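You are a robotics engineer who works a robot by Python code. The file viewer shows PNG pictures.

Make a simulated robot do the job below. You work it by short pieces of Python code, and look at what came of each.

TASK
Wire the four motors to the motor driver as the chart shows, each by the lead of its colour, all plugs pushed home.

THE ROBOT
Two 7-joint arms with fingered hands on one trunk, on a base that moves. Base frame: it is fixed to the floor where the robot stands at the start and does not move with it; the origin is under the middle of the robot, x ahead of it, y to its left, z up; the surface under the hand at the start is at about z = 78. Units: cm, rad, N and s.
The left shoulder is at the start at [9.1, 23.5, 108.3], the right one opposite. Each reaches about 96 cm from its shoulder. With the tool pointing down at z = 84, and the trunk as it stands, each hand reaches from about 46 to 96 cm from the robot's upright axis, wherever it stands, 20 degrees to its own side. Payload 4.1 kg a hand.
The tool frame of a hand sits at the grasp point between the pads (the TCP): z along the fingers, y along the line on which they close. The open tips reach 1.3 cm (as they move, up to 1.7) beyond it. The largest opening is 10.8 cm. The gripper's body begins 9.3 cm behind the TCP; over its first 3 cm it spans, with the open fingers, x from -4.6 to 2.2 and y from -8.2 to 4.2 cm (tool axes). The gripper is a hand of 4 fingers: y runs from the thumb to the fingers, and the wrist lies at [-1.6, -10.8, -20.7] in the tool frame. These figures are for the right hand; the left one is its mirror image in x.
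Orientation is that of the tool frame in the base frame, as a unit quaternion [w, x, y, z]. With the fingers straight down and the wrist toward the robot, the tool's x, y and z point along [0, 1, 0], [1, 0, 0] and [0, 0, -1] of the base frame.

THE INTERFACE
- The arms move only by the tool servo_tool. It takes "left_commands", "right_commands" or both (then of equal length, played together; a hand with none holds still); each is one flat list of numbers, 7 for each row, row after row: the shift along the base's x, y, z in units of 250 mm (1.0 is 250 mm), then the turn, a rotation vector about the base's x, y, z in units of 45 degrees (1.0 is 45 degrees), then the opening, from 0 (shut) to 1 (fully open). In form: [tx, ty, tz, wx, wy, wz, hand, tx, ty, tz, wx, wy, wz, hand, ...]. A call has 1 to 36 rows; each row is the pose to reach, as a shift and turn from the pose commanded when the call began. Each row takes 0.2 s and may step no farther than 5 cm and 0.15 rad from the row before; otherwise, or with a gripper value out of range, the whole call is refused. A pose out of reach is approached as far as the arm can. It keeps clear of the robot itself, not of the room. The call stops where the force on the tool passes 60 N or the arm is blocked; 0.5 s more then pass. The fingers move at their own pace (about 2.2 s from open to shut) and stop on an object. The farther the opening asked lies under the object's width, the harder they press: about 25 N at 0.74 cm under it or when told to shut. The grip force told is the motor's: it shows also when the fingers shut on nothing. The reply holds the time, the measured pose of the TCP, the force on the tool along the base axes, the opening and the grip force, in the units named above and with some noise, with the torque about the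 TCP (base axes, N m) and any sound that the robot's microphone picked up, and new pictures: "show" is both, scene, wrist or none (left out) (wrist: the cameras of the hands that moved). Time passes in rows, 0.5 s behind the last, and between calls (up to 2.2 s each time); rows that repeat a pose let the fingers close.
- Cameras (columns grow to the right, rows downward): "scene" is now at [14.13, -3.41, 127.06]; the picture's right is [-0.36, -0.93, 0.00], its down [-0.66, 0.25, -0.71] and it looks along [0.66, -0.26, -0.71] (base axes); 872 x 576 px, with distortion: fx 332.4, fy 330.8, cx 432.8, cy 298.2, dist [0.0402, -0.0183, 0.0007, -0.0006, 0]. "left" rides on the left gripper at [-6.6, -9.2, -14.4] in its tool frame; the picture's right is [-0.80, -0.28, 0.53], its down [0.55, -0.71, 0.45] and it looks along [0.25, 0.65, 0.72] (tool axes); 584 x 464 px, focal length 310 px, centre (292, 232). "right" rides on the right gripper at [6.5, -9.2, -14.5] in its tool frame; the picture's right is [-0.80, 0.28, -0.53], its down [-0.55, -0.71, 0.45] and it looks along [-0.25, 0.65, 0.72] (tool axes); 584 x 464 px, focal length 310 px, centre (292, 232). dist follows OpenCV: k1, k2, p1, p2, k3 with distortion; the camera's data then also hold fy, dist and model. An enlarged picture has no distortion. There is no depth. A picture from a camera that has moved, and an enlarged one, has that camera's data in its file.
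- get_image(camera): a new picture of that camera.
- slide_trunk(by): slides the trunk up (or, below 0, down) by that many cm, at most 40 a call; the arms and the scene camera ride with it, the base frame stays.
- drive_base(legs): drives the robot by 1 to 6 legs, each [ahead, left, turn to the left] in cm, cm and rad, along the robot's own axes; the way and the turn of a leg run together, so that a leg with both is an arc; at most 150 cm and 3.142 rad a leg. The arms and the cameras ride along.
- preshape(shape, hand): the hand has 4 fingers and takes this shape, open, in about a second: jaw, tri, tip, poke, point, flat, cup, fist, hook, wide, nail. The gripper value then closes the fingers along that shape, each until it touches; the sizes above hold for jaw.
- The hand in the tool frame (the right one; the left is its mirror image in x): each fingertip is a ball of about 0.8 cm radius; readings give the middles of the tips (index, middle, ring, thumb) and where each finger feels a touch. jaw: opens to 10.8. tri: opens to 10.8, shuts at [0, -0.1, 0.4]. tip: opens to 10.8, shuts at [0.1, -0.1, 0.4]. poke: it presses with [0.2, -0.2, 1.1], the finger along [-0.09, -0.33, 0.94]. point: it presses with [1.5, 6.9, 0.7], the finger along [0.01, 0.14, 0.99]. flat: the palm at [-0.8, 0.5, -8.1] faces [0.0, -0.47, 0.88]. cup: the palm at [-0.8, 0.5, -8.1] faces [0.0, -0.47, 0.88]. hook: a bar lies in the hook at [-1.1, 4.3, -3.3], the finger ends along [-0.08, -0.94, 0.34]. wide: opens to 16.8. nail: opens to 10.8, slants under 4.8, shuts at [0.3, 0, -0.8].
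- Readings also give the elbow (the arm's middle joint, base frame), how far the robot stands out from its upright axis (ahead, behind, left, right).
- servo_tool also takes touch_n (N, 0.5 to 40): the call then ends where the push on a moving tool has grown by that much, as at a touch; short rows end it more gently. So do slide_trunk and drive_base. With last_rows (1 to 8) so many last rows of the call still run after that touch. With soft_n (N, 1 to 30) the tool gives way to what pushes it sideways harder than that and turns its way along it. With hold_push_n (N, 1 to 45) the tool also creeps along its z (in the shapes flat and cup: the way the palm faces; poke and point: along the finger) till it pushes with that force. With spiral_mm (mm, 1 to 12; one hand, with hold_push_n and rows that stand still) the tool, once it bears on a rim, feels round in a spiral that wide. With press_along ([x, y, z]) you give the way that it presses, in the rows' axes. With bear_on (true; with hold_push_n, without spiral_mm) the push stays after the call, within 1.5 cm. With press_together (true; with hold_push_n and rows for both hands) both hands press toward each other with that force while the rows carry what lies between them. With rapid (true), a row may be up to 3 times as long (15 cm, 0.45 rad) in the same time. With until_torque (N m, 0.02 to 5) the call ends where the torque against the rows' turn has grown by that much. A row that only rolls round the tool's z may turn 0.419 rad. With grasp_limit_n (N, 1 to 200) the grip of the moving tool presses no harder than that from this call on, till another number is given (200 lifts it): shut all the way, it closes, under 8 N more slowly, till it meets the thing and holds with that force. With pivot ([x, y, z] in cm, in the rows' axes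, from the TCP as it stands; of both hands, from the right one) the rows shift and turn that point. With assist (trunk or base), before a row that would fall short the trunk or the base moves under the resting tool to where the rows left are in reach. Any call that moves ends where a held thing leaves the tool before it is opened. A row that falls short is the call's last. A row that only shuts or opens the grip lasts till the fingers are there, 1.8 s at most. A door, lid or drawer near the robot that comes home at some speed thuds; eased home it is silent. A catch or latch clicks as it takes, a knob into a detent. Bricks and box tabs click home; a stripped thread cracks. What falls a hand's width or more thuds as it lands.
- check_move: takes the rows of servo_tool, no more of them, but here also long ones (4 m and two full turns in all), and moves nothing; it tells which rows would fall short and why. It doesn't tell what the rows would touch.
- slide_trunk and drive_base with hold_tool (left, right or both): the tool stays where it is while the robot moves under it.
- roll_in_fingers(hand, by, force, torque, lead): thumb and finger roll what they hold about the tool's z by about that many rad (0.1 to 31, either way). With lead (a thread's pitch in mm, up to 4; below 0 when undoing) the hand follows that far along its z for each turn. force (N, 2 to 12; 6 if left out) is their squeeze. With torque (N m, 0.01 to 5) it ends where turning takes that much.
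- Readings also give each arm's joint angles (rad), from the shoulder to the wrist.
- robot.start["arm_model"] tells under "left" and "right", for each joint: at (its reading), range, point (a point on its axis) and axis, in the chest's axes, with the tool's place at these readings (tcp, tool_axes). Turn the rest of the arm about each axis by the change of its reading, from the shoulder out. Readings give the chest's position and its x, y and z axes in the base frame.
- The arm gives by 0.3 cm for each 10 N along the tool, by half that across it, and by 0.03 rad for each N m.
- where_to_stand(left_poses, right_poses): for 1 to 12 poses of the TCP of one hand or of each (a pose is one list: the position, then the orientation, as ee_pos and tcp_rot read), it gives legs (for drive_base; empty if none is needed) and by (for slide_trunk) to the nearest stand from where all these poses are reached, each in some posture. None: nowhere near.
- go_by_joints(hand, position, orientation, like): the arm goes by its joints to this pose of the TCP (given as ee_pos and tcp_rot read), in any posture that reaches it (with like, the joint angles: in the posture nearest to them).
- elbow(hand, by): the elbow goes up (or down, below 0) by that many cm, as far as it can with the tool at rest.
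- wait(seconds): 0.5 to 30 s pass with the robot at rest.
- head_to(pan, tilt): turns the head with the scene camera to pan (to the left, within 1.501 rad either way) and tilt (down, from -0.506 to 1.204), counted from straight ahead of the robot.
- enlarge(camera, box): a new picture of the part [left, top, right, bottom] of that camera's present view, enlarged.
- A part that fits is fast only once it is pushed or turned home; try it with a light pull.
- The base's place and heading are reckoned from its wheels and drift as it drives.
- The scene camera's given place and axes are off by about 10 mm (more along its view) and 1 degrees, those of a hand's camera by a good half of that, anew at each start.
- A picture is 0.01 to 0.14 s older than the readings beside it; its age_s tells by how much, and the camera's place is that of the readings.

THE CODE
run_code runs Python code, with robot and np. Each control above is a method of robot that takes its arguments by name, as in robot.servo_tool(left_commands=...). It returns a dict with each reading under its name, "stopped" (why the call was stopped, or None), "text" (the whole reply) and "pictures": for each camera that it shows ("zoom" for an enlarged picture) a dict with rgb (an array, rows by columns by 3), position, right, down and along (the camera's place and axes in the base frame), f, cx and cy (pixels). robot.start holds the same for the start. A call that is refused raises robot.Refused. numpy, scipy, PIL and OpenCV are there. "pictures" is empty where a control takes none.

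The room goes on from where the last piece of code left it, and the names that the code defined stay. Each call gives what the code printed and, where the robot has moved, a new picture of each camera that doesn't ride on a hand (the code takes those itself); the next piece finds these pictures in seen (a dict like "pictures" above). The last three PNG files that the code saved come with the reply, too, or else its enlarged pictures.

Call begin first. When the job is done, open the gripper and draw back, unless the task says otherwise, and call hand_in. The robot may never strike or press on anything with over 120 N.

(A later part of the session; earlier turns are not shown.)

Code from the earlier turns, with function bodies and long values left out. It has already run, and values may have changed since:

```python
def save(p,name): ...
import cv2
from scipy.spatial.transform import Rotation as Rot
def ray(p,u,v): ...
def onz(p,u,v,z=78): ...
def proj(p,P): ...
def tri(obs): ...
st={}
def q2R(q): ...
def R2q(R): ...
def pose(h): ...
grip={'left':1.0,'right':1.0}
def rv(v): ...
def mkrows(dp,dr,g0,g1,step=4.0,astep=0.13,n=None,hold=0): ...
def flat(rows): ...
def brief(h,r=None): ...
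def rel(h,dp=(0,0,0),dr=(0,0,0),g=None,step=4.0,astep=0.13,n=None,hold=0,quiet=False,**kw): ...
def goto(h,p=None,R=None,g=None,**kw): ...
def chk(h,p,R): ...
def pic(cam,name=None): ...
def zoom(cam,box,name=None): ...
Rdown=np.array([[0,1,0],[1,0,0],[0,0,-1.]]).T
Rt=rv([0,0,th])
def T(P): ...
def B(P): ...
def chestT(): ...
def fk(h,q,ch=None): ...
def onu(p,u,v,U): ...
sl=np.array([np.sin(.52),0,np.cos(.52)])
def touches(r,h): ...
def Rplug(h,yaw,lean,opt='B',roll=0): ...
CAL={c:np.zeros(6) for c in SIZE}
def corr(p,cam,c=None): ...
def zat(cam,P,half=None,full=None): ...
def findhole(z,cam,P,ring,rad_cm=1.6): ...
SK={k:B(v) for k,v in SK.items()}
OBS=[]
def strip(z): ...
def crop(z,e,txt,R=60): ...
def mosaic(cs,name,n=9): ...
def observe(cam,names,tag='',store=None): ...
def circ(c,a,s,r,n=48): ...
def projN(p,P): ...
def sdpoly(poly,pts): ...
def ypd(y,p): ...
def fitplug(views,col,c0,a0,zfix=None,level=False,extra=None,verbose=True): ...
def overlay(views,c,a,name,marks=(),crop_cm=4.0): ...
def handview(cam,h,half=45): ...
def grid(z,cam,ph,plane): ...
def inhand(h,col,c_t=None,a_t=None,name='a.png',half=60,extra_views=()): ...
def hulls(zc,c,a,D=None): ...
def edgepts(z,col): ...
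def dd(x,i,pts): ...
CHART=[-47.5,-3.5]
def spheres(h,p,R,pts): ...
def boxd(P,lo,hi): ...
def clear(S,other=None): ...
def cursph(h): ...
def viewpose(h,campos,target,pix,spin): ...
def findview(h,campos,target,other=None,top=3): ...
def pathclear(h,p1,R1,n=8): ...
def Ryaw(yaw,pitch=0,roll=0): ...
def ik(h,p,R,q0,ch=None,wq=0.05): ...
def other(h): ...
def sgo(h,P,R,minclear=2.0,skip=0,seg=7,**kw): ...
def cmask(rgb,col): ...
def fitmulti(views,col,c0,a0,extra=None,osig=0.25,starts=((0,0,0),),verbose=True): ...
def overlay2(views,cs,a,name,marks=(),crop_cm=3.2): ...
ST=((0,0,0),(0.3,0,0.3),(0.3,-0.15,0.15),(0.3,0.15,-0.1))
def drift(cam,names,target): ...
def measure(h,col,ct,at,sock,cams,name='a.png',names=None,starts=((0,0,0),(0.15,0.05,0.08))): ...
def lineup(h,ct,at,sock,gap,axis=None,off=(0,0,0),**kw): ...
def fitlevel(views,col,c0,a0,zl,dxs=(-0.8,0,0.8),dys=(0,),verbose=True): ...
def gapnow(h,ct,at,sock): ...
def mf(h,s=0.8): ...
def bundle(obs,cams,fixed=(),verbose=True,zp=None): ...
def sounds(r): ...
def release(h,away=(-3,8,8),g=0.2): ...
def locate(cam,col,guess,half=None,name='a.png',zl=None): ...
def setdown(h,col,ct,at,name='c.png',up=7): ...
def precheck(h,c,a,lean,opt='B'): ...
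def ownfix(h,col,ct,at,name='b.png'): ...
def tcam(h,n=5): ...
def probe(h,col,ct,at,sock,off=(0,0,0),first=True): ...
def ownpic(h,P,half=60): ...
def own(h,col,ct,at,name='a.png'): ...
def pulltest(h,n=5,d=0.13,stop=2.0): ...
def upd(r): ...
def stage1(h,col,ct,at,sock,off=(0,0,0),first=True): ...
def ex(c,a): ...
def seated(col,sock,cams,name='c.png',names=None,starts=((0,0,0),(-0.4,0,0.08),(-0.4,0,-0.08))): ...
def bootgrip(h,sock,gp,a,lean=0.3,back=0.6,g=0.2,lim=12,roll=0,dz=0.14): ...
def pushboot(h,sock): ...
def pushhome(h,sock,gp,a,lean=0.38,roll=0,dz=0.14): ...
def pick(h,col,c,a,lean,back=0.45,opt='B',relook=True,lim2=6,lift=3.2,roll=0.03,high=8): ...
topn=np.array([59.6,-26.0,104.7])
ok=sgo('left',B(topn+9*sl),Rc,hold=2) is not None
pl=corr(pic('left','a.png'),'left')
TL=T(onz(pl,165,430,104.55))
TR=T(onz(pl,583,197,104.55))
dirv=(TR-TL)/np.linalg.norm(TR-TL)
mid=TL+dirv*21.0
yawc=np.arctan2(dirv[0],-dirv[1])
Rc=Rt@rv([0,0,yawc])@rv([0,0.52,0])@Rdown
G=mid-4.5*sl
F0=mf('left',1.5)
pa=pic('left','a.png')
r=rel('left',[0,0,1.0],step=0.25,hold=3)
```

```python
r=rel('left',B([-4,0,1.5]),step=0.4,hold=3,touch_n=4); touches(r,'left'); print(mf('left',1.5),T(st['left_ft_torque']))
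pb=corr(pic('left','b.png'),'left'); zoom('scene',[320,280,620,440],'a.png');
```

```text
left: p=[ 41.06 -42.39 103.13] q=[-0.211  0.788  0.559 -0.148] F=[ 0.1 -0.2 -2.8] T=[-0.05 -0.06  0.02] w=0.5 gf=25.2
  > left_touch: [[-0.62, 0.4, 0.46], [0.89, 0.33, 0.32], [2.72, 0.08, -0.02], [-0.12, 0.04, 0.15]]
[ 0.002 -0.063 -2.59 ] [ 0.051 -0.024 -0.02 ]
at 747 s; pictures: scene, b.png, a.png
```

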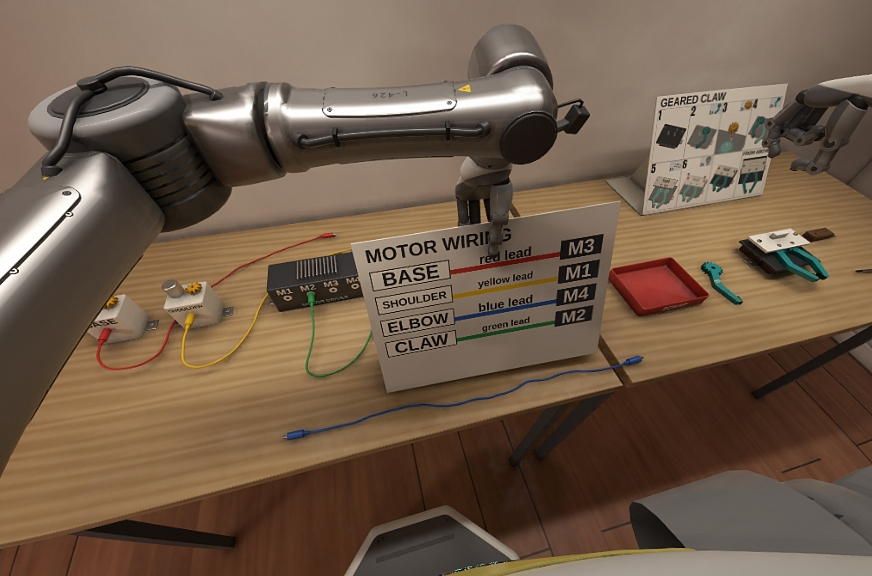

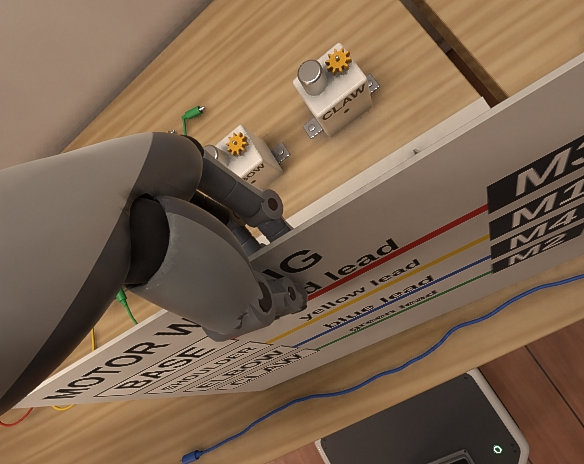

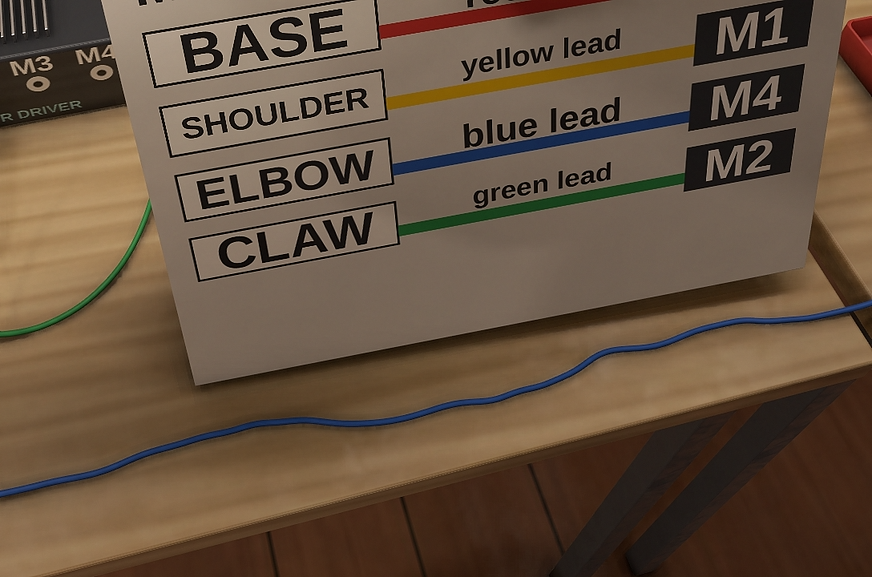

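```python
R_=pose('left')[1]
P1=B([45,-26,107.5]); P2=B([44,42,107.5])
print(chk('left',P2,R_).split('\n')[0])
r=goto('left',P1,None,step=1.0); touches(r,'left')
pic('scene','a.png')
if 'every row' in chk('left',P2,R_) and not r['stopped']:
    r=goto('left',P2,None,step=2.0); touches(r,'left')
    pic('left','b.png'); print(st['left_joint angles'],T(st['left_elbow']))
```

```text
every row is in reach
left: p=[ 33.28 -39.65 107.41] q=[-0.211  0.789  0.559 -0.146] F=[ 0.4  0.3 -3.1] T=[ 0.01 -0.01 -0.02] w=0.28 gf=25.0
  > left_touch: [[-1.17, 0.1, 0.35], [0.99, 0.27, 0.45], [2.74, 0.19, 0.02], [-0.24, -0.19, 0.17]]
left: p=[ 55.93  24.67 107.69] q=[-0.209  0.789  0.559 -0.148] F=[-0.2  0.1 -2.1] T=[-0.02 -0.07  0.04] w=0.37 gf=24.7
  > left_touch: [[-0.98, 0.47, 0.4], [0.91, 0.2, 0.38], [2.77, -0.06, -0.07], [-0.15, 0.13, 0.08]]
[2.262, 1.946, -2.21, 2.262, 1.731, -1.358, 0.642] [ 12.218  55.248 133.52 ]
at 758 s; pictures: scene, a.png, b.png
```

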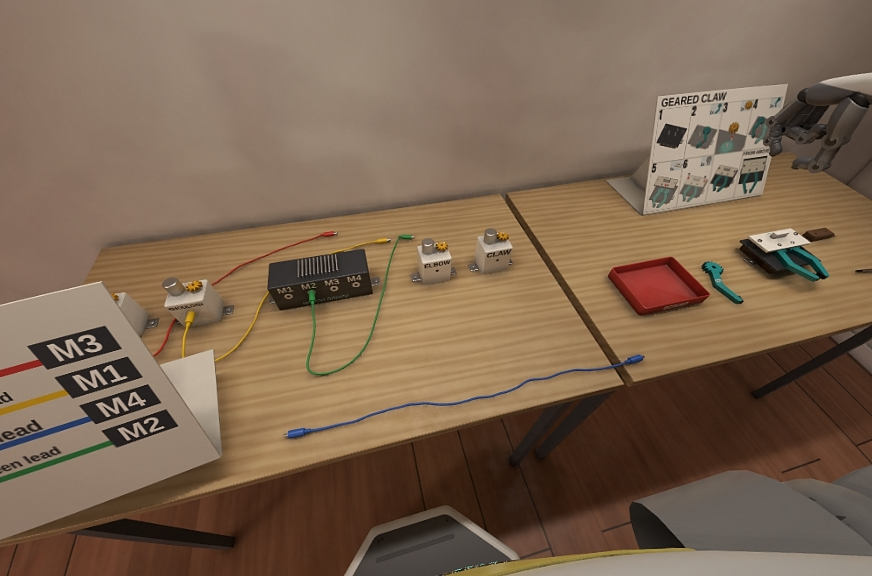

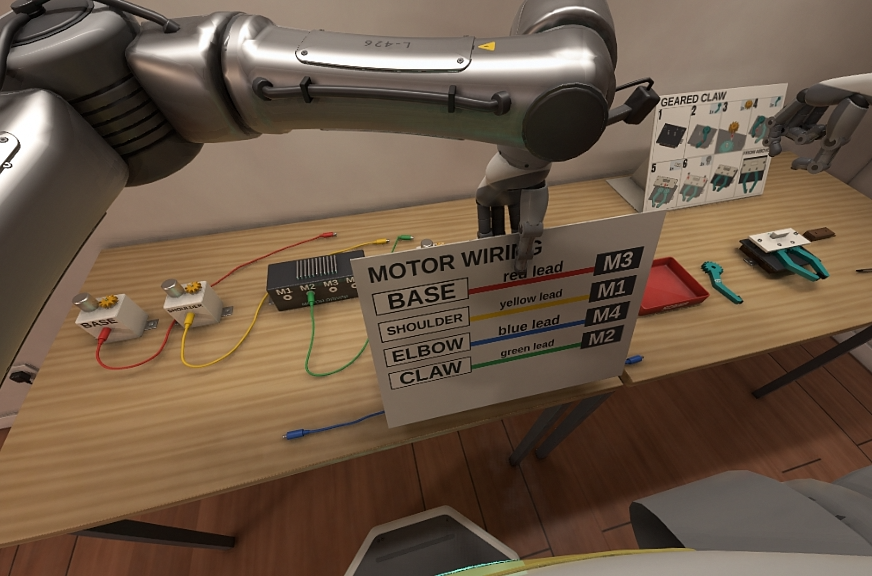

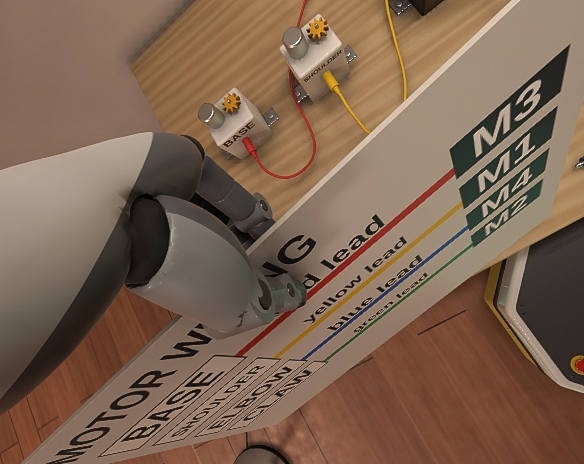

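```python
pac=corr(pa,'left'); pn=corr(pic('left'),'left')
ey=-dirv; ez=sl-(sl@ey)*ey; ez/=np.linalg.norm(ez); en=np.cross(ey,ez)   # left, up the slope, normal
def onboard(u,v):
    o,d=ray(pac,u,v);o=T(o);d=T(d); X=o+d*((mid-o)@en)/(d@en); return np.array([(X-mid)@ey,(X-mid)@ez,0])
sift=cv2.SIFT_create()
def feats(p):
    g=cv2.cvtColor(cv2.resize(np.asarray(p['rgb'],np.uint8),None,fx=2,fy=2,interpolation=cv2.INTER_CUBIC),cv2.COLOR_RGB2GRAY); return sift.detectAndCompute(g,None)
k1,d1=feats(pa)
def chartpose(pn):
    k2,d2=feats(pn); M=[m for m,n in cv2.BFMatcher().knnMatch(d1,d2,k=2) if m.distance<0.8*n.distance]
    X=[];u=[]
    for m in M:
        a_=np.array(k1[m.queryIdx].pt)/2; b=onboard(*a_)
        if abs(b[0])<21 and -30<b[1]<0 and (a_[0]>320 or a_[1]>345): X.append(b);u.append(np.array(k2[m.trainIdx].pt)/2)
    K=np.array([[pn['f'],0,pn['cx']],[0,pn['f'],pn['cy']],[0,0,1]])
    Rcam=np.array([pac['right'],pac['down'],pac['along']]); R0=Rcam@Rt@np.array([ey,ez,en]).T; t0=Rcam@(B(mid)-pac['position'])
    ok,rvec,tvec,inl=cv2.solvePnPRansac(np.array(X),np.array(u),K,None,cv2.Rodrigues(R0)[0],t0.reshape(3,1).copy(),True,reprojectionError=2.5)
    Rw=Rt.T@np.array([pn['right'],pn['down'],pn['along']]).T; Rb=Rw@cv2.Rodrigues(rvec)[0]; tb=T(pn['position'])+Rw@tvec.ravel()
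    dR=Rb@np.array([ey,ez,en]); print('inliers',len(inl),'of',len(X),'turn (u,v,z)',Rot.from_matrix(dR).as_rotvec())
    for n,q in dict(TL=(21,0,0),TR=(-21,0,0),BL=(21,-30.3,0),BR=(-21,-30.3,0)).items(): print(n,tb+Rb@q,end=' ')
    print('rearL',tb+Rb@[21,-30.3,0]+dR@[20.3,0,0],'rearR',tb+Rb@[-21,-30.3,0]+dR@[20.3,0,0])
    return dR,tb
dR,tb=chartpose(pn)
```

```text
inliers 364 of 628 turn (u,v,z) [ 0.03  -0.116  0.148]
TL [ 42.406  62.944 112.106] TR [ 49.     21.473 111.259] BL [30.607 61.637 84.228] BR [37.201 20.167 83.381] rearL [50.549 64.591 86.612] rearR [57.143 23.12  85.765]
at 758 s; pictures: none, as the robot has not moved
```

```python
r=rel('left',B([0.5,0,-2.5]),B([-0.03,0.08,-0.148]),n=6,hold=2); touches(r,'left')
dR,tb=chartpose(corr(pic('left'),'left'))
r=rel('left',B([0.8,0,-4.2]),step=0.3,touch_n=2.0); print(mf('left',1.0))
dR,tb=chartpose(corr(pic('left','a.png'),'left'))
```

```text
left: p=[ 56.28  24.38 104.95] q=[-0.24   0.82   0.492 -0.166] F=[-0.5  0.1 -3.1] T=[-0.04 -0.06  0.  ] w=0.31 gf=25.1
  > left_touch: [[-0.9, 0.58, 0.33], [0.95, 0.32, 0.39], [2.58, -0.1, -0.16], [-0.11, -0.02, 0.1]]
inliers 17 of 610 turn (u,v,z) [-0.033 -0.025 -0.024]
TL [ 47.558  62.993 108.218] TR [ 46.892  21.021 109.605] BL [33.146 62.341 81.572] BR [32.48  20.369 82.96 ] rearL [53.434 61.869 82.08 ] rearR [52.768 19.898 83.468]
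left: p=[ 56.97  24.05 101.02] q=[-0.241  0.82   0.492 -0.166] F=[ 0.2 -0.2 -1.6] T=[-0.03 -0.06  0.04] w=0.39 gf=24.6 STOP: stopped in row 15 (left hand): the force on the tool changed by as much as was asked; the commanded pose now lies on the row's line, as far along as the tool got
[ 0.179  0.064 -1.63 ]
inliers 384 of 710 turn (u,v,z) [ 0.    -0.024 -0.006]
TL [ 47.526  62.863 104.994] TR [ 47.636  20.863 104.987] BL [33.094 62.83  78.352] BR [33.205 20.83  78.344] rearL [53.389 62.717 78.83 ] rearR [53.499 20.717 78.822]
at 766 s; pictures: scene, a.png
```

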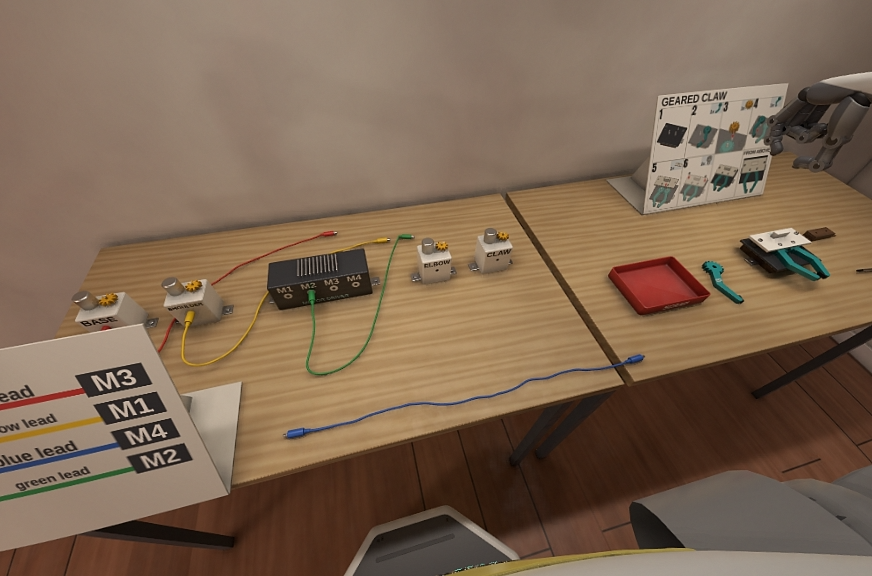

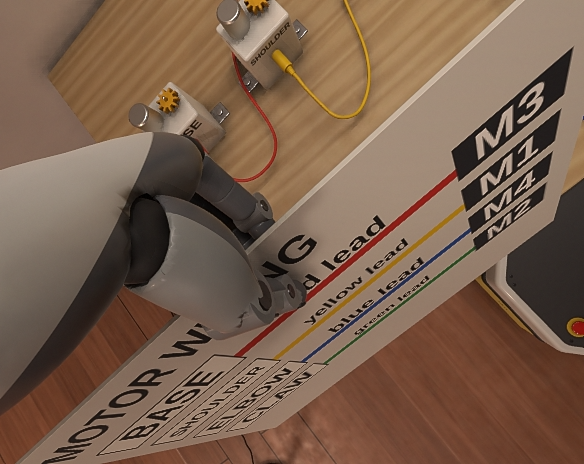

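```python
r=rel('left',B([1.2,0,-0.45]),step=0.15,touch_n=3,hold=0); print(mf('left',1.0))
dR,tb=chartpose(corr(pic('left'),'left'))
r=rel('left',g=0.5,hold=5)
dR,tb=chartpose(corr(pic('left'),'left'))
r=rel('left',B(13*sl),step=1.5,touch_n=3); touches(r,'left')
pic('left','a.png'); CHART[:]=[20,64]
```

```text
left: p=[ 57.78  23.69 100.7 ] q=[-0.241  0.82   0.492 -0.166] F=[ 1.   1.1 -1.1] T=[ 0.01 -0.01  0.  ] w=0.33 gf=25.4 STOP: stopped in row 8 (left hand): the force on the tool changed by as much as was asked; the commanded pose now lies on the row's line, as far along as the tool got
[ 0.557 -0.395 -0.74 ]
inliers 402 of 699 turn (u,v,z) [ 0.002  0.    -0.009]
TL [ 48.391  62.873 104.656] TR [ 48.373  20.874 104.589] BL [33.329 62.922 78.365] BR [33.311 20.922 78.298] rearL [53.628 62.747 78.359] rearR [53.61  20.747 78.292]
left: p=[ 57.74  23.85 100.67] q=[-0.241  0.82   0.491 -0.167] F=[-0.1  1.  -0.1] T=[0.   0.   0.01] w=5.26 gf=0.0
inliers 383 of 760 turn (u,v,z) [ 0.002 -0.001 -0.006]
TL [ 48.324  62.874 104.812] TR [ 48.418  20.875 104.739] BL [33.296 62.887 78.501] BR [33.39  20.887 78.428] rearL [53.596 62.766 78.522] rearR [53.689 20.766 78.449]
left: p=[ 63.67  21.55 111.93] q=[-0.241  0.82   0.491 -0.167] F=[ 0.2  0.3 -0.3] T=[ 0.02 -0.03 -0.05] w=5.26 gf=0.1
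at 777 s; pictures: scene, a.png
```

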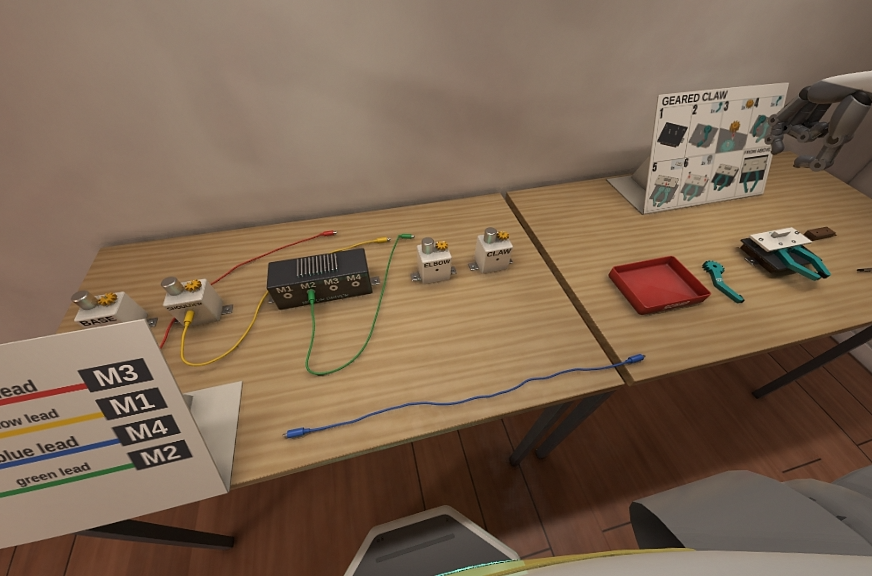

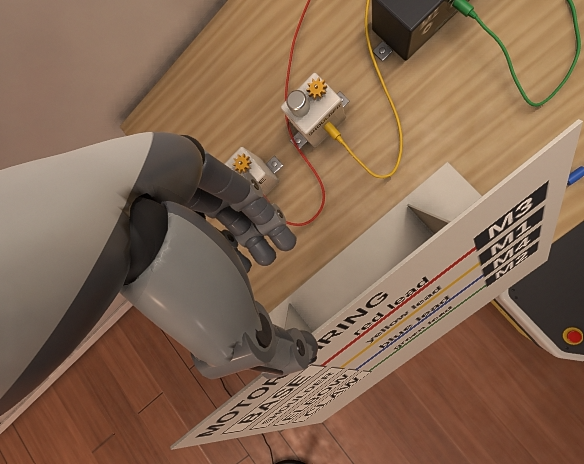

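```python
CHU=32.5
def clear(S,other=None):
    out=[]
    for c,r in S:
        P=T(c)
        d=[boxd(P,[34,-160,70],[100,61,78.1]),boxd(P,[68.5,-41,78],[77,50,88.8]),100-P[0],boxd(P,[78,-130,78],[99,-84,108]),boxd(P,[46,-80,78],[62,-60,81])]
        for k in range(5): d.append(boxd(P,[CHU+3.2*k,CHART[0],78+5.4*k],[CHU+4+3.2*k,CHART[1],83.4+5.4*k]))
        if other: d+= [np.linalg.norm(c-c2)-r2 for c2,r2 in other]
        out.append(min(d)-r)
    return np.array(out)
sgo('left',B([55,42,122]),Ryaw(-0.3,0.2))
r=upd(robot.preshape(shape='nail',hand='left')); grip['left']=1; rel('left',g=0.2,hold=3,quiet=True)
print(T(st['left_elbow']),st['left_joint angles'])
sgo('right',B([54,-35,110]),Ryaw(0.3)); print(T(st['right_elbow']),st['right_joint angles'])
r=upd(robot.drive_base(legs=[[6,-5,0]])); print(st['robot x, y, heading'],r['stopped'])
r=upd(robot.head_to(pan=-0.05,tilt=0.8))
```

```text
[ 16.535  53.679 136.77 ] [2.189, 1.806, -1.826, 1.95, 1.918, -1.309, 0.234]
[ 18.583 -61.779 137.63 ] [-0.773, 2.105, 0.831, 2.407, 1.325, -0.78, 0.986]
[5.05, -12.28, -0.339] None
at 792 s; pictures: scene
```

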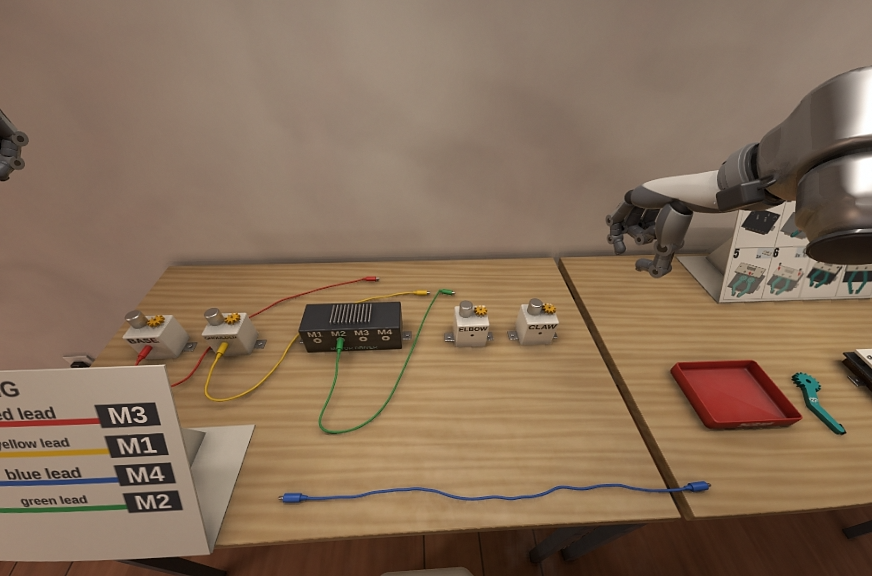

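```python
P=B([62,-32,112]); R=Ryaw(0.3)
q,e,m,pts=ik('right',P,R,[1.0,1.3,-0.8,2.2,1.3,-1.4,0.8]); print(q,e,m,T(pts[3]))
r=upd(robot.go_by_joints(hand='right',position=list(map(float,P)),orientation=R2q(R),like=list(map(float,q)))); brief('right',r); print(st['right_joint angles'],T(st['right_elbow']))
OBS1=list(OBS); SK1=dict(SK)
SK={'M1':SK1['M1'],'M3':SK1['M3'],'M4':SK1['M4'],'EL':B([68.7,-21.6,82.44]),'CL':B([68.6,-36.6,82.44])}
L5=list(SK); OBS=[]; crops=[]; ims=[]
observe('scene',L5,'s')
views=[((60,-30,95),-1.3,0.2),((60,-44,92),-1.2,0.35),((60,-34,89),-0.6,0.5),((58,-30,92),0,0.35),((58,-16,92),0,0.35),((60,-12,91),-0.7,0.5),((60,-5,93),-1.4,0.2),((57,-3,93),-0.2,0.4)]
for i,(P,yaw,lean) in enumerate(views):
    if sgo('right',B(P),Rplug('right',yaw,lean),hold=3,seg=14) is None: break
    p=observe('right',L5,'q%d'%i); ims.append(cv2.resize(p['rgb'],(292,232)))
mosaic(ims,'a.png',4); mosaic(crops,'b.png'); print(st['right_joint angles'],T(st['right_elbow']))
```

```text
[ 1.022  1.335 -0.635  2.469  1.259 -1.448  1.06 ] 0.00036985937051577984 0.04418488871138315 [ 37.797 -66.123 122.095]
right: p=[ 47.47 -51.11 112.13] q=[-0.001  0.725  0.689  0.   ] F=[ 0.3 -0.6 -0.5] T=[0.02 0.01 0.02] w=2.54 gf=0.0
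[0.99, 1.321, -0.616, 2.489, 1.234, -1.464, 1.073] [ 37.875 -66.347 122.   ]
scene s ['M1', 'M3', 'M4', 'EL', 'CL']
right q0 ['M4', 'EL', 'CL']
right q1 ['EL', 'CL']
right q2 ['M4', 'EL']
right q3 ['M1', 'M3', 'M4', 'EL']
right q4 ['M1', 'EL']
right q5 ['M1', 'M3', 'M4', 'EL']
right q6 ['M1', 'M3', 'M4', 'CL']
right q7 ['M1', 'M3']
[1.7, 0.632, -2.033, 2.293, 0.243, -0.843, 1.218] [ 55.611 -40.649 129.92 ]
at 823 s; pictures: scene, a.png, b.png
```

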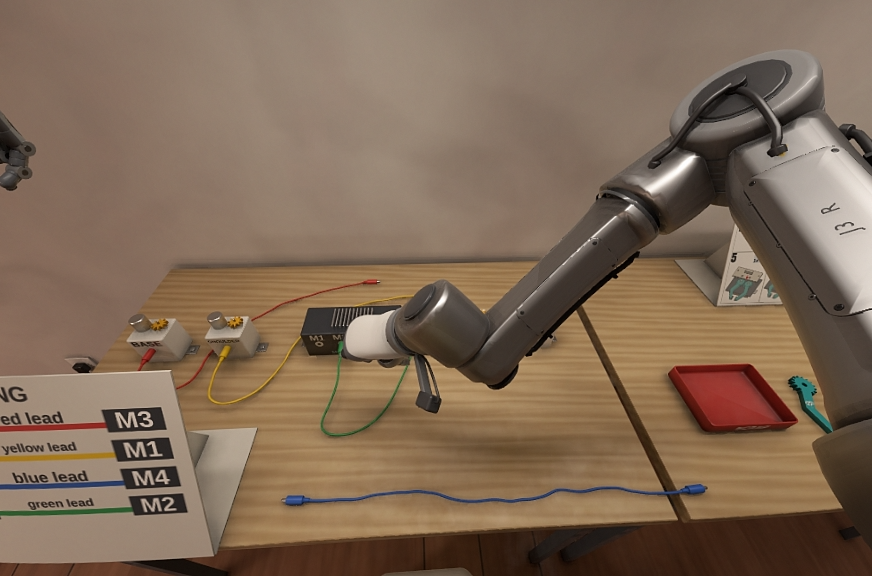

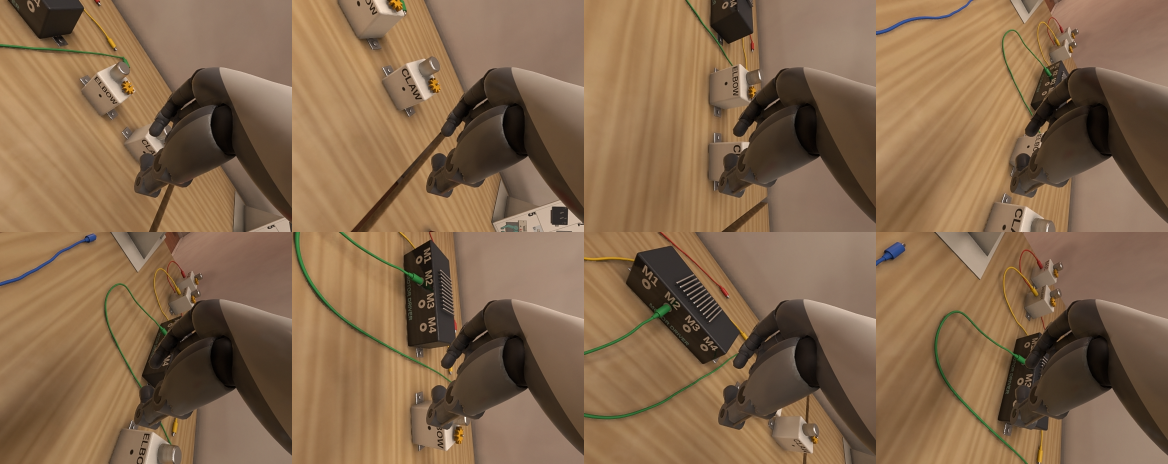

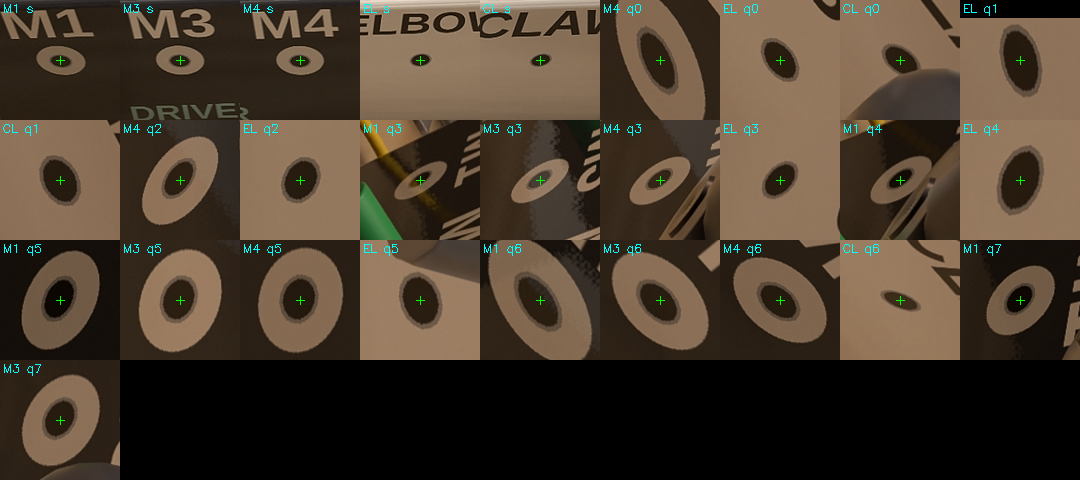

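```python
OBS=[o for o in OBS if not(o[1]=='CL' and o[4]=='q0')]
C,P,r_=bundle(OBS,['right','scene'])
C,P,r_=bundle(OBS,['right','scene'],zp=82.38)
print([(o[0][0],o[1],o[4],e.round(2).tolist()) for o,e in zip(OBS,r_) if np.abs(e).max()>0.07])
CAL.update(C);SK.update(P)
Rp=Rplug('right',-np.pi/2,0)
sgo('right',B([66,-12,102]),Rplug('right',-0.9,0.1)); sgo('right',B([84,-20,94]),Rp,hold=3)
pic('right','b.png')
c,a=locate('right','green',B([84,-16,78.75]),name='c.png',half=90)
```

```text
rms cm 0.047 max 0.221
right [ 0.072 -0.193  0.47  -0.016 -0.006  0.001]
scene [ 0.192 -0.26   0.331  0.006  0.008 -0.   ]
CL [ 68.662 -36.43   82.587]
EL [ 68.682 -21.446  82.647]
M1 [68.898 11.883 82.429]
M3 [68.846  2.195 82.472]
M4 [68.824 -2.627 82.518]
rms cm 0.047 max 0.201
right [-0.084 -0.103  0.578 -0.013 -0.005  0.002]
scene [ 0.033 -0.197  0.51   0.005  0.01  -0.   ]
CL [ 68.714 -36.42   82.385]
EL [ 68.728 -21.412  82.441]
M1 [68.846 11.852 82.364]
M3 [68.818  2.197 82.371]
M4 [68.824 -2.607 82.387]
[('r', 'EL', 'q1', [0.03, -0.08]), ('r', 'M1', 'q4', [-0.2, 0.0]), ('r', 'EL', 'q4', [-0.16, 0.01]), ('r', 'M1', 'q7', [0.07, -0.04])]
plug [ 86.454 -17.363  78.75 ] yaw -1.843 pitch 0.000 score [141.] offs []
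at 829 s; pictures: scene, b.png, c.png
```

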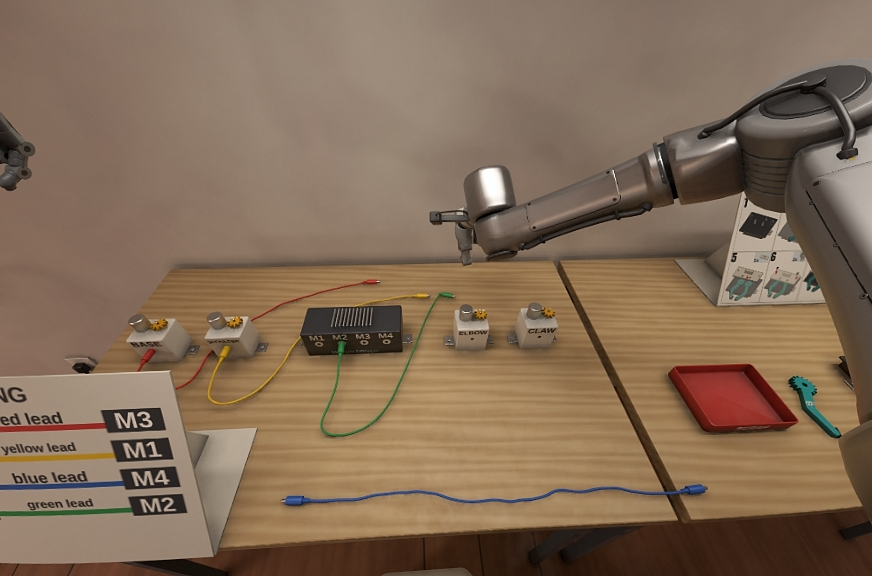

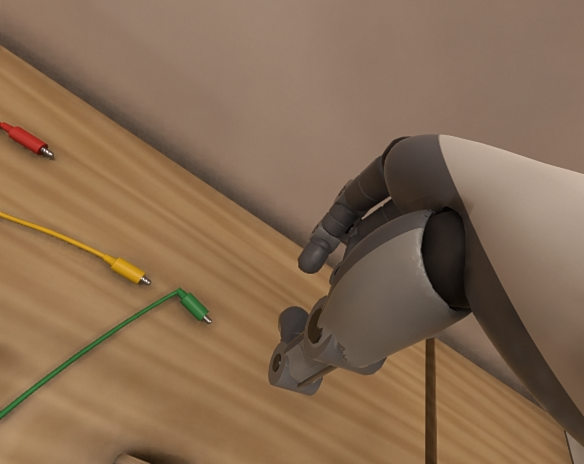

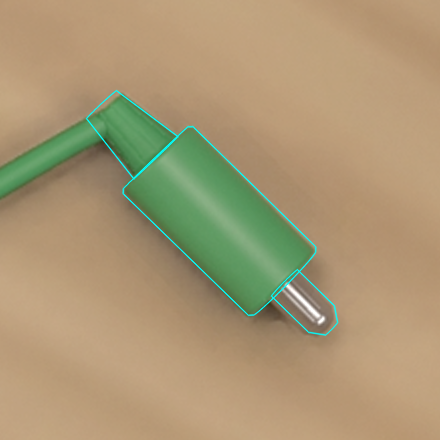

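```python
ZT=78.05; ZP=78.7
if precheck('right',c,a,0.3) and pick('right','green',c,a,0.3,back=0.45):
    goto('right',B([84,-14,94]),Rplug('right',-1.5,0.3),step=2,quiet=True)
    goto('right',B([58,-13,94]),Rplug('right',-0.8,0.3),step=2.5,quiet=True)
    r=goto('right',B([58,-32,88]),Rplug('right',0,0.2),step=2.5,astep=0.1); touches(r,'right')
    r=goto('right',B([62,-36.4,82.5]),Rplug('right',0,0.12),step=1.5,astep=0.1,hold=2); touches(r,'right')
    ct,at=measure('right','green',np.array([-0.3,0.0,-0.3]),np.array([-np.cos(.28),0,np.sin(.28)]),'CL',['scene'],names=['EL','M1','M3','M4'],starts=ST[:1]+((0.2,0,0.15),(0.2,0,-0.2)))
```

```text
every row is in reach margin 0.53 [-0.9  0.5  0.5  2.2  5.4  1.8  3.7 10.2  0.8  6.9 11.4 16.4 21.  22.1 32.8 36.8]
plug [ 86.24  -17.23   78.749] yaw -1.837 pitch -0.000 score [123.] offs []
  > right_touch: [[0.49, 1.7, 0.12], -, -, [0.48, -1.56, 0.0]]
[ 86.231 -17.163  78.36 ] [ 86.264 -17.228  78.6  ]
right: p=[ 75.34 -45.42  78.34] q=[ 0.082  0.877  0.455 -0.127] F=[ 1.5 -0.4  5.2] T=[ 0.   -0.04 -0.03] w=0.95 gf=5.3
  > right_touch: [[0.37, 0.72, -0.48], -, -, [0.17, -0.59, -0.47]]
  > right_touch: [[0.25, 0.71, -0.59], -, -, [0.19, -0.56, -0.57]]
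right: p=[ 75.29 -45.54  81.24] q=[ 0.081  0.877  0.455 -0.127] F=[-0.8  0.2  0.2] T=[-0.01 -0.01 -0.01] w=0.78 gf=3.2
  > right_touch: [[0.37, 0.74, -0.61], -, -, [0.24, -0.44, -0.63]]
right: p=[ 43.75 -49.81  87.76] q=[ 0.097  0.172  0.98  -0.016] F=[ 0.3  0.7 -1. ] T=[-0.01  0.01 -0.02] w=0.81 gf=2.9
  > right_touch: [[0.31, 0.7, -0.53], -, -, [0.09, -0.57, -0.63]]
right: p=[ 45.96 -55.34  82.77] q=[ 0.062  0.171  0.983 -0.012] F=[-1.   0.1 -0.6] T=[ 0.03 -0.02 -0.04] w=0.81 gf=2.7
  > right_touch: [[0.29, 0.66, -0.65], -, -, [0.15, -0.49, -0.53]]
scene  ['EL', 'M1', 'M3', 'M4']
plug [ 62.005 -36.404  82.916] yaw -0.007 pitch -0.175 score [114.  98.] offs [0.01 0.07]
drift [[0.0, 0.0, 0.0], [0.01, 0.0, 0.01]] resid [[-0.02, 0.0, -0.01], [0.02, -0.0, 0.02]]
in tool [ 0.004  0.071 -0.13 ] [-0.955 -0.008  0.297]  tip-socket [-4.495  0.001  0.119] axis [ 0.985 -0.007 -0.174]
at 851 s; pictures: scene, b.png, a.png
```

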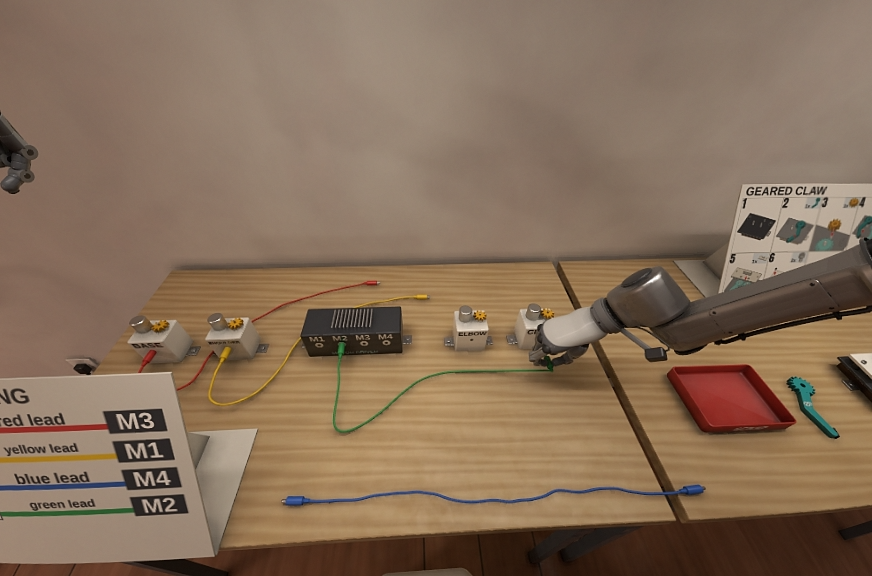

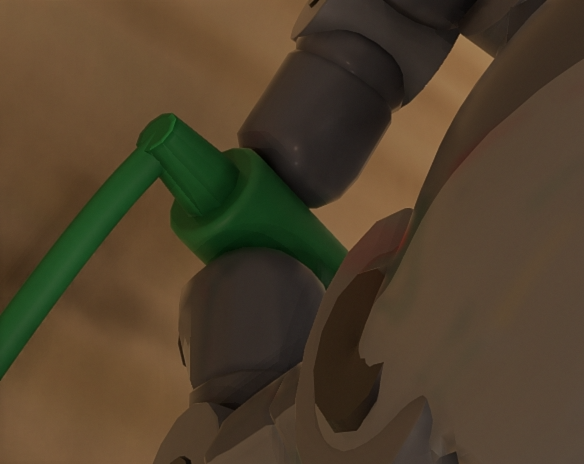

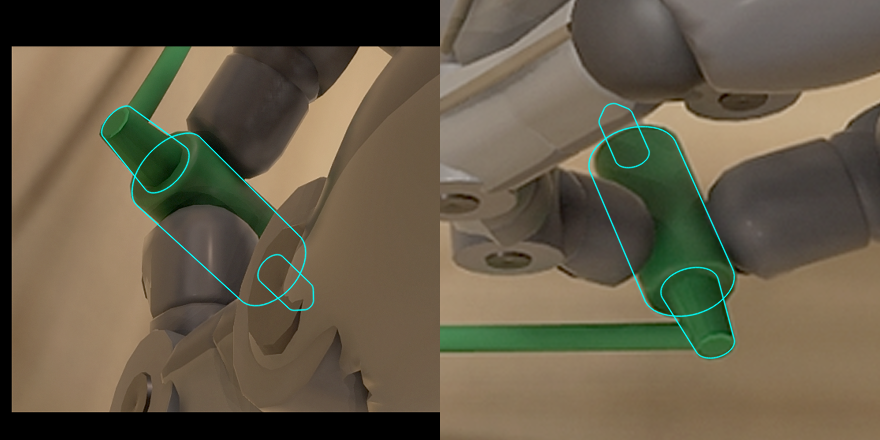

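```python
d=stage1('right','green',ct,at,'CL'); print('depth',d)
```

```text
> right_touch: [[0.33, 0.66, -0.65], -, -, [0.11, -0.53, -0.62]]
  > right_touch: [[0.35, 0.66, -0.66], -, -, [0.14, -0.47, -0.51]]
tip-socket [-0.48  -0.027 -0.005] F [ 0.324 -0.308 -0.3  ]
own view: c [-0.223  0.08  -0.051] a [-0.952  0.009  0.306]
stopped [[0.15, 0.53, -0.47], None, None, [-0.09, -0.56, -0.21]] stopped in row 13 (right hand): the force on the tool changed by as much as was asked; the commanded pose now lies on the row's line, as far along as the tool got
tip-socket [ 0.755 -0.008 -0.066] F [-0.813 -0.399  0.   ]
  text: ['stopped in row 5 (right hand): the held thing left the tool; the commanded pose is now the measured one']
tip-socket [1.167 0.088 0.004] F [0.12  0.256 0.4  ]
grip 4.0 None
depth None
at 862 s; pictures: scene, a.png
```

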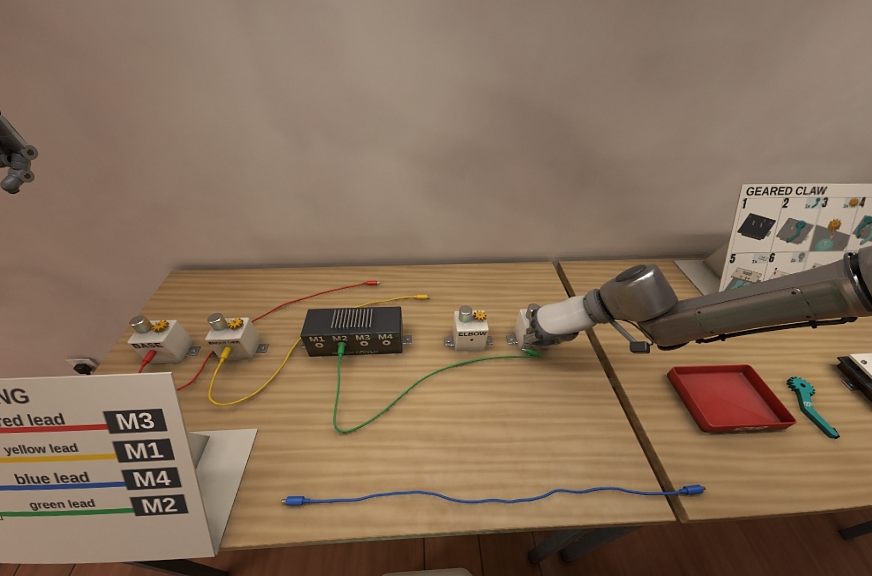

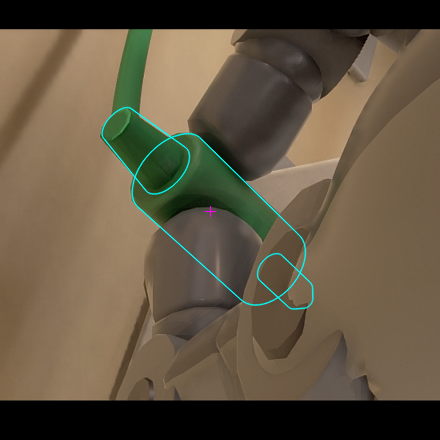

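```python
r=rel('right',B([-5,-4,6]),step=1.2,g=0.22,touch_n=4)
r=goto('right',B([60,-42,91]),Rplug('right',-1.2,0.15),quiet=True,hold=3)
p=pic('scene'); g=onz(corr(p,'scene'),531,353,ZP); print(T(g))
c,a=locate('right','green',g,name='c.png',half=90); pic('right','b.png')
```

```text
right: p=[ 45.18 -59.29  88.17] q=[ 0.151  0.166  0.974 -0.027] F=[ 0.1  0.3 -0.4] T=[-0.03  0.   -0.03] w=2.37 gf=0.1
[ 67.2   -35.161  78.7  ]
plug [ 66.905 -35.347  78.7  ] yaw -1.397 pitch 0.000 score [63.] offs []
at 869 s; pictures: scene, c.png, b.png
```

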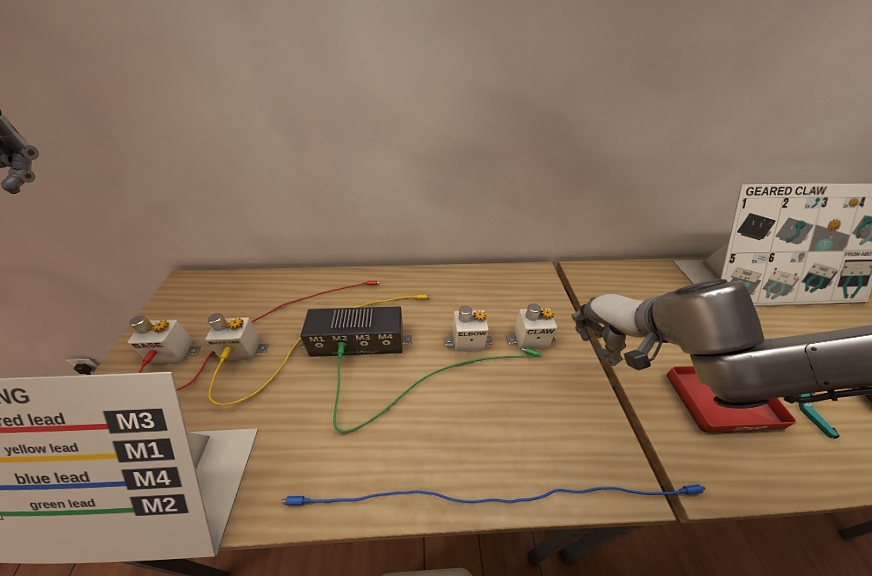

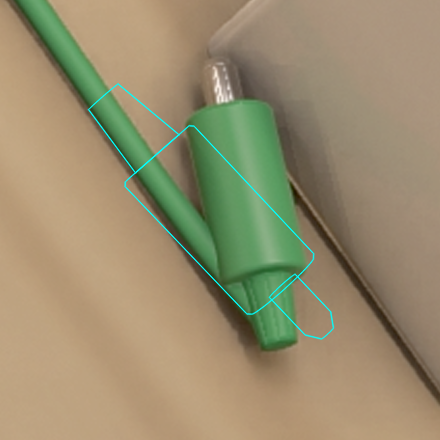

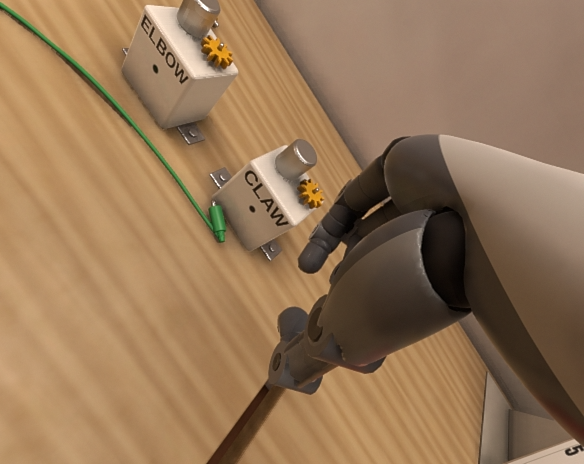

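```python
p=corr(pic('right'),'right'); m=cmask(p['rgb'],'green'); ys,xs=np.nonzero(m)
W=np.array([T(onz(p,x,y,78.25)) for x,y in zip(xs,ys)])
for v in (-12,-16,-20,-24,-26,-28,-30): 
    s=W[np.abs(W[:,1]-v)<0.4]; print(v,s[:,0].mean().round(2) if len(s) else None)
s=W[np.abs(W[:,1]+27)<0.4]; uc=s[:,0].mean()
Rp=Rplug('right',-np.pi/2,0,roll=0.03); P=B([uc,-27.2,78.6])
goto('right',P+[0,0,12],Rp,g=0.16,quiet=True,hold=2)
r=goto('right',P,Rp,touch_n=3,step=0.7); touches(r,'right')
pic('right','a.png');
```

```text
-12 62.85
-16 64.57
-20 65.75
-24 66.34
-26 66.54
-28 66.67
-30 66.76
right: p=[ 53.63 -48.16  78.66] q=[0.013 0.818 0.575 0.008] F=[ 0.1 -0.8 -0.1] T=[0.   0.01 0.04] w=1.76 gf=0.1
at 876 s; pictures: scene, a.png
```

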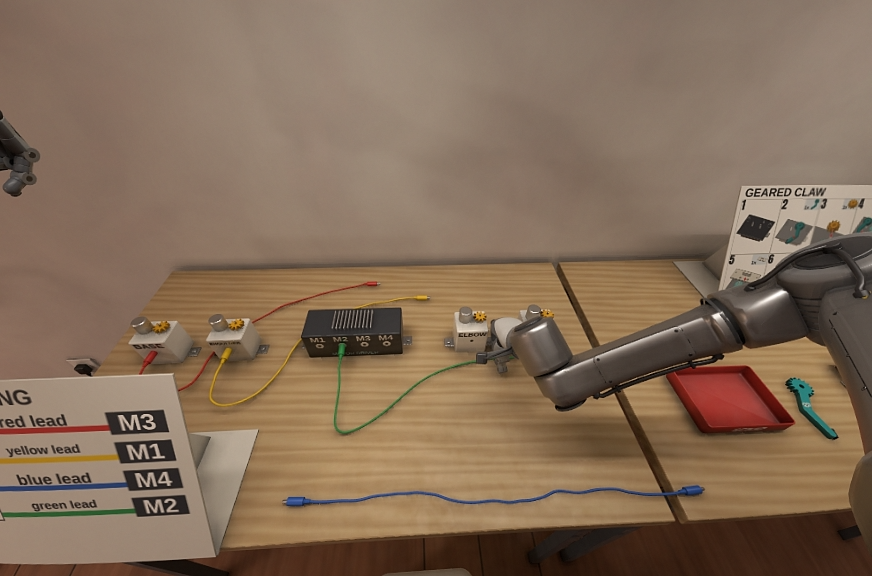

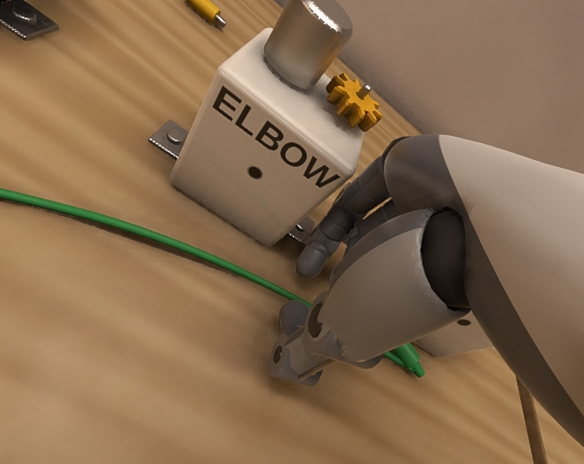

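```python
r=rel('right',n=5,hold_push_n=2.5,press_along=[0,0,-1],quiet=True); touches(r,'right')
r=rel('right',g=0.0,n=7,hold_push_n=2,press_along=[0,0,-1],grasp_limit_n=5); touches(r,'right')
r=rel('right',B([-11,3,0]),step=0.5,hold_push_n=1.5,press_along=[0,0,-1]); touches(r,'right')
pic('right','a.png')
r=rel('right',g=0.22,n=5,quiet=True)
r=rel('right',B([2,-8,11]),step=2,quiet=True,hold=3)
pic('right','b.png');
```

```text
right: p=[ 53.72 -48.02  78.1 ] q=[0.013 0.818 0.575 0.008] F=[ 0.4 -0.1  2.7] T=[-0.01  0.    0.03] w=0.02 gf=4.3
right: p=[ 44.39 -41.51  78.22] q=[0.013 0.818 0.575 0.008] F=[ 0.2 -0.1  2. ] T=[ 0.04 -0.02 -0.01] w=0.02 gf=5.1
at 888 s; pictures: scene, a.png, b.png
```

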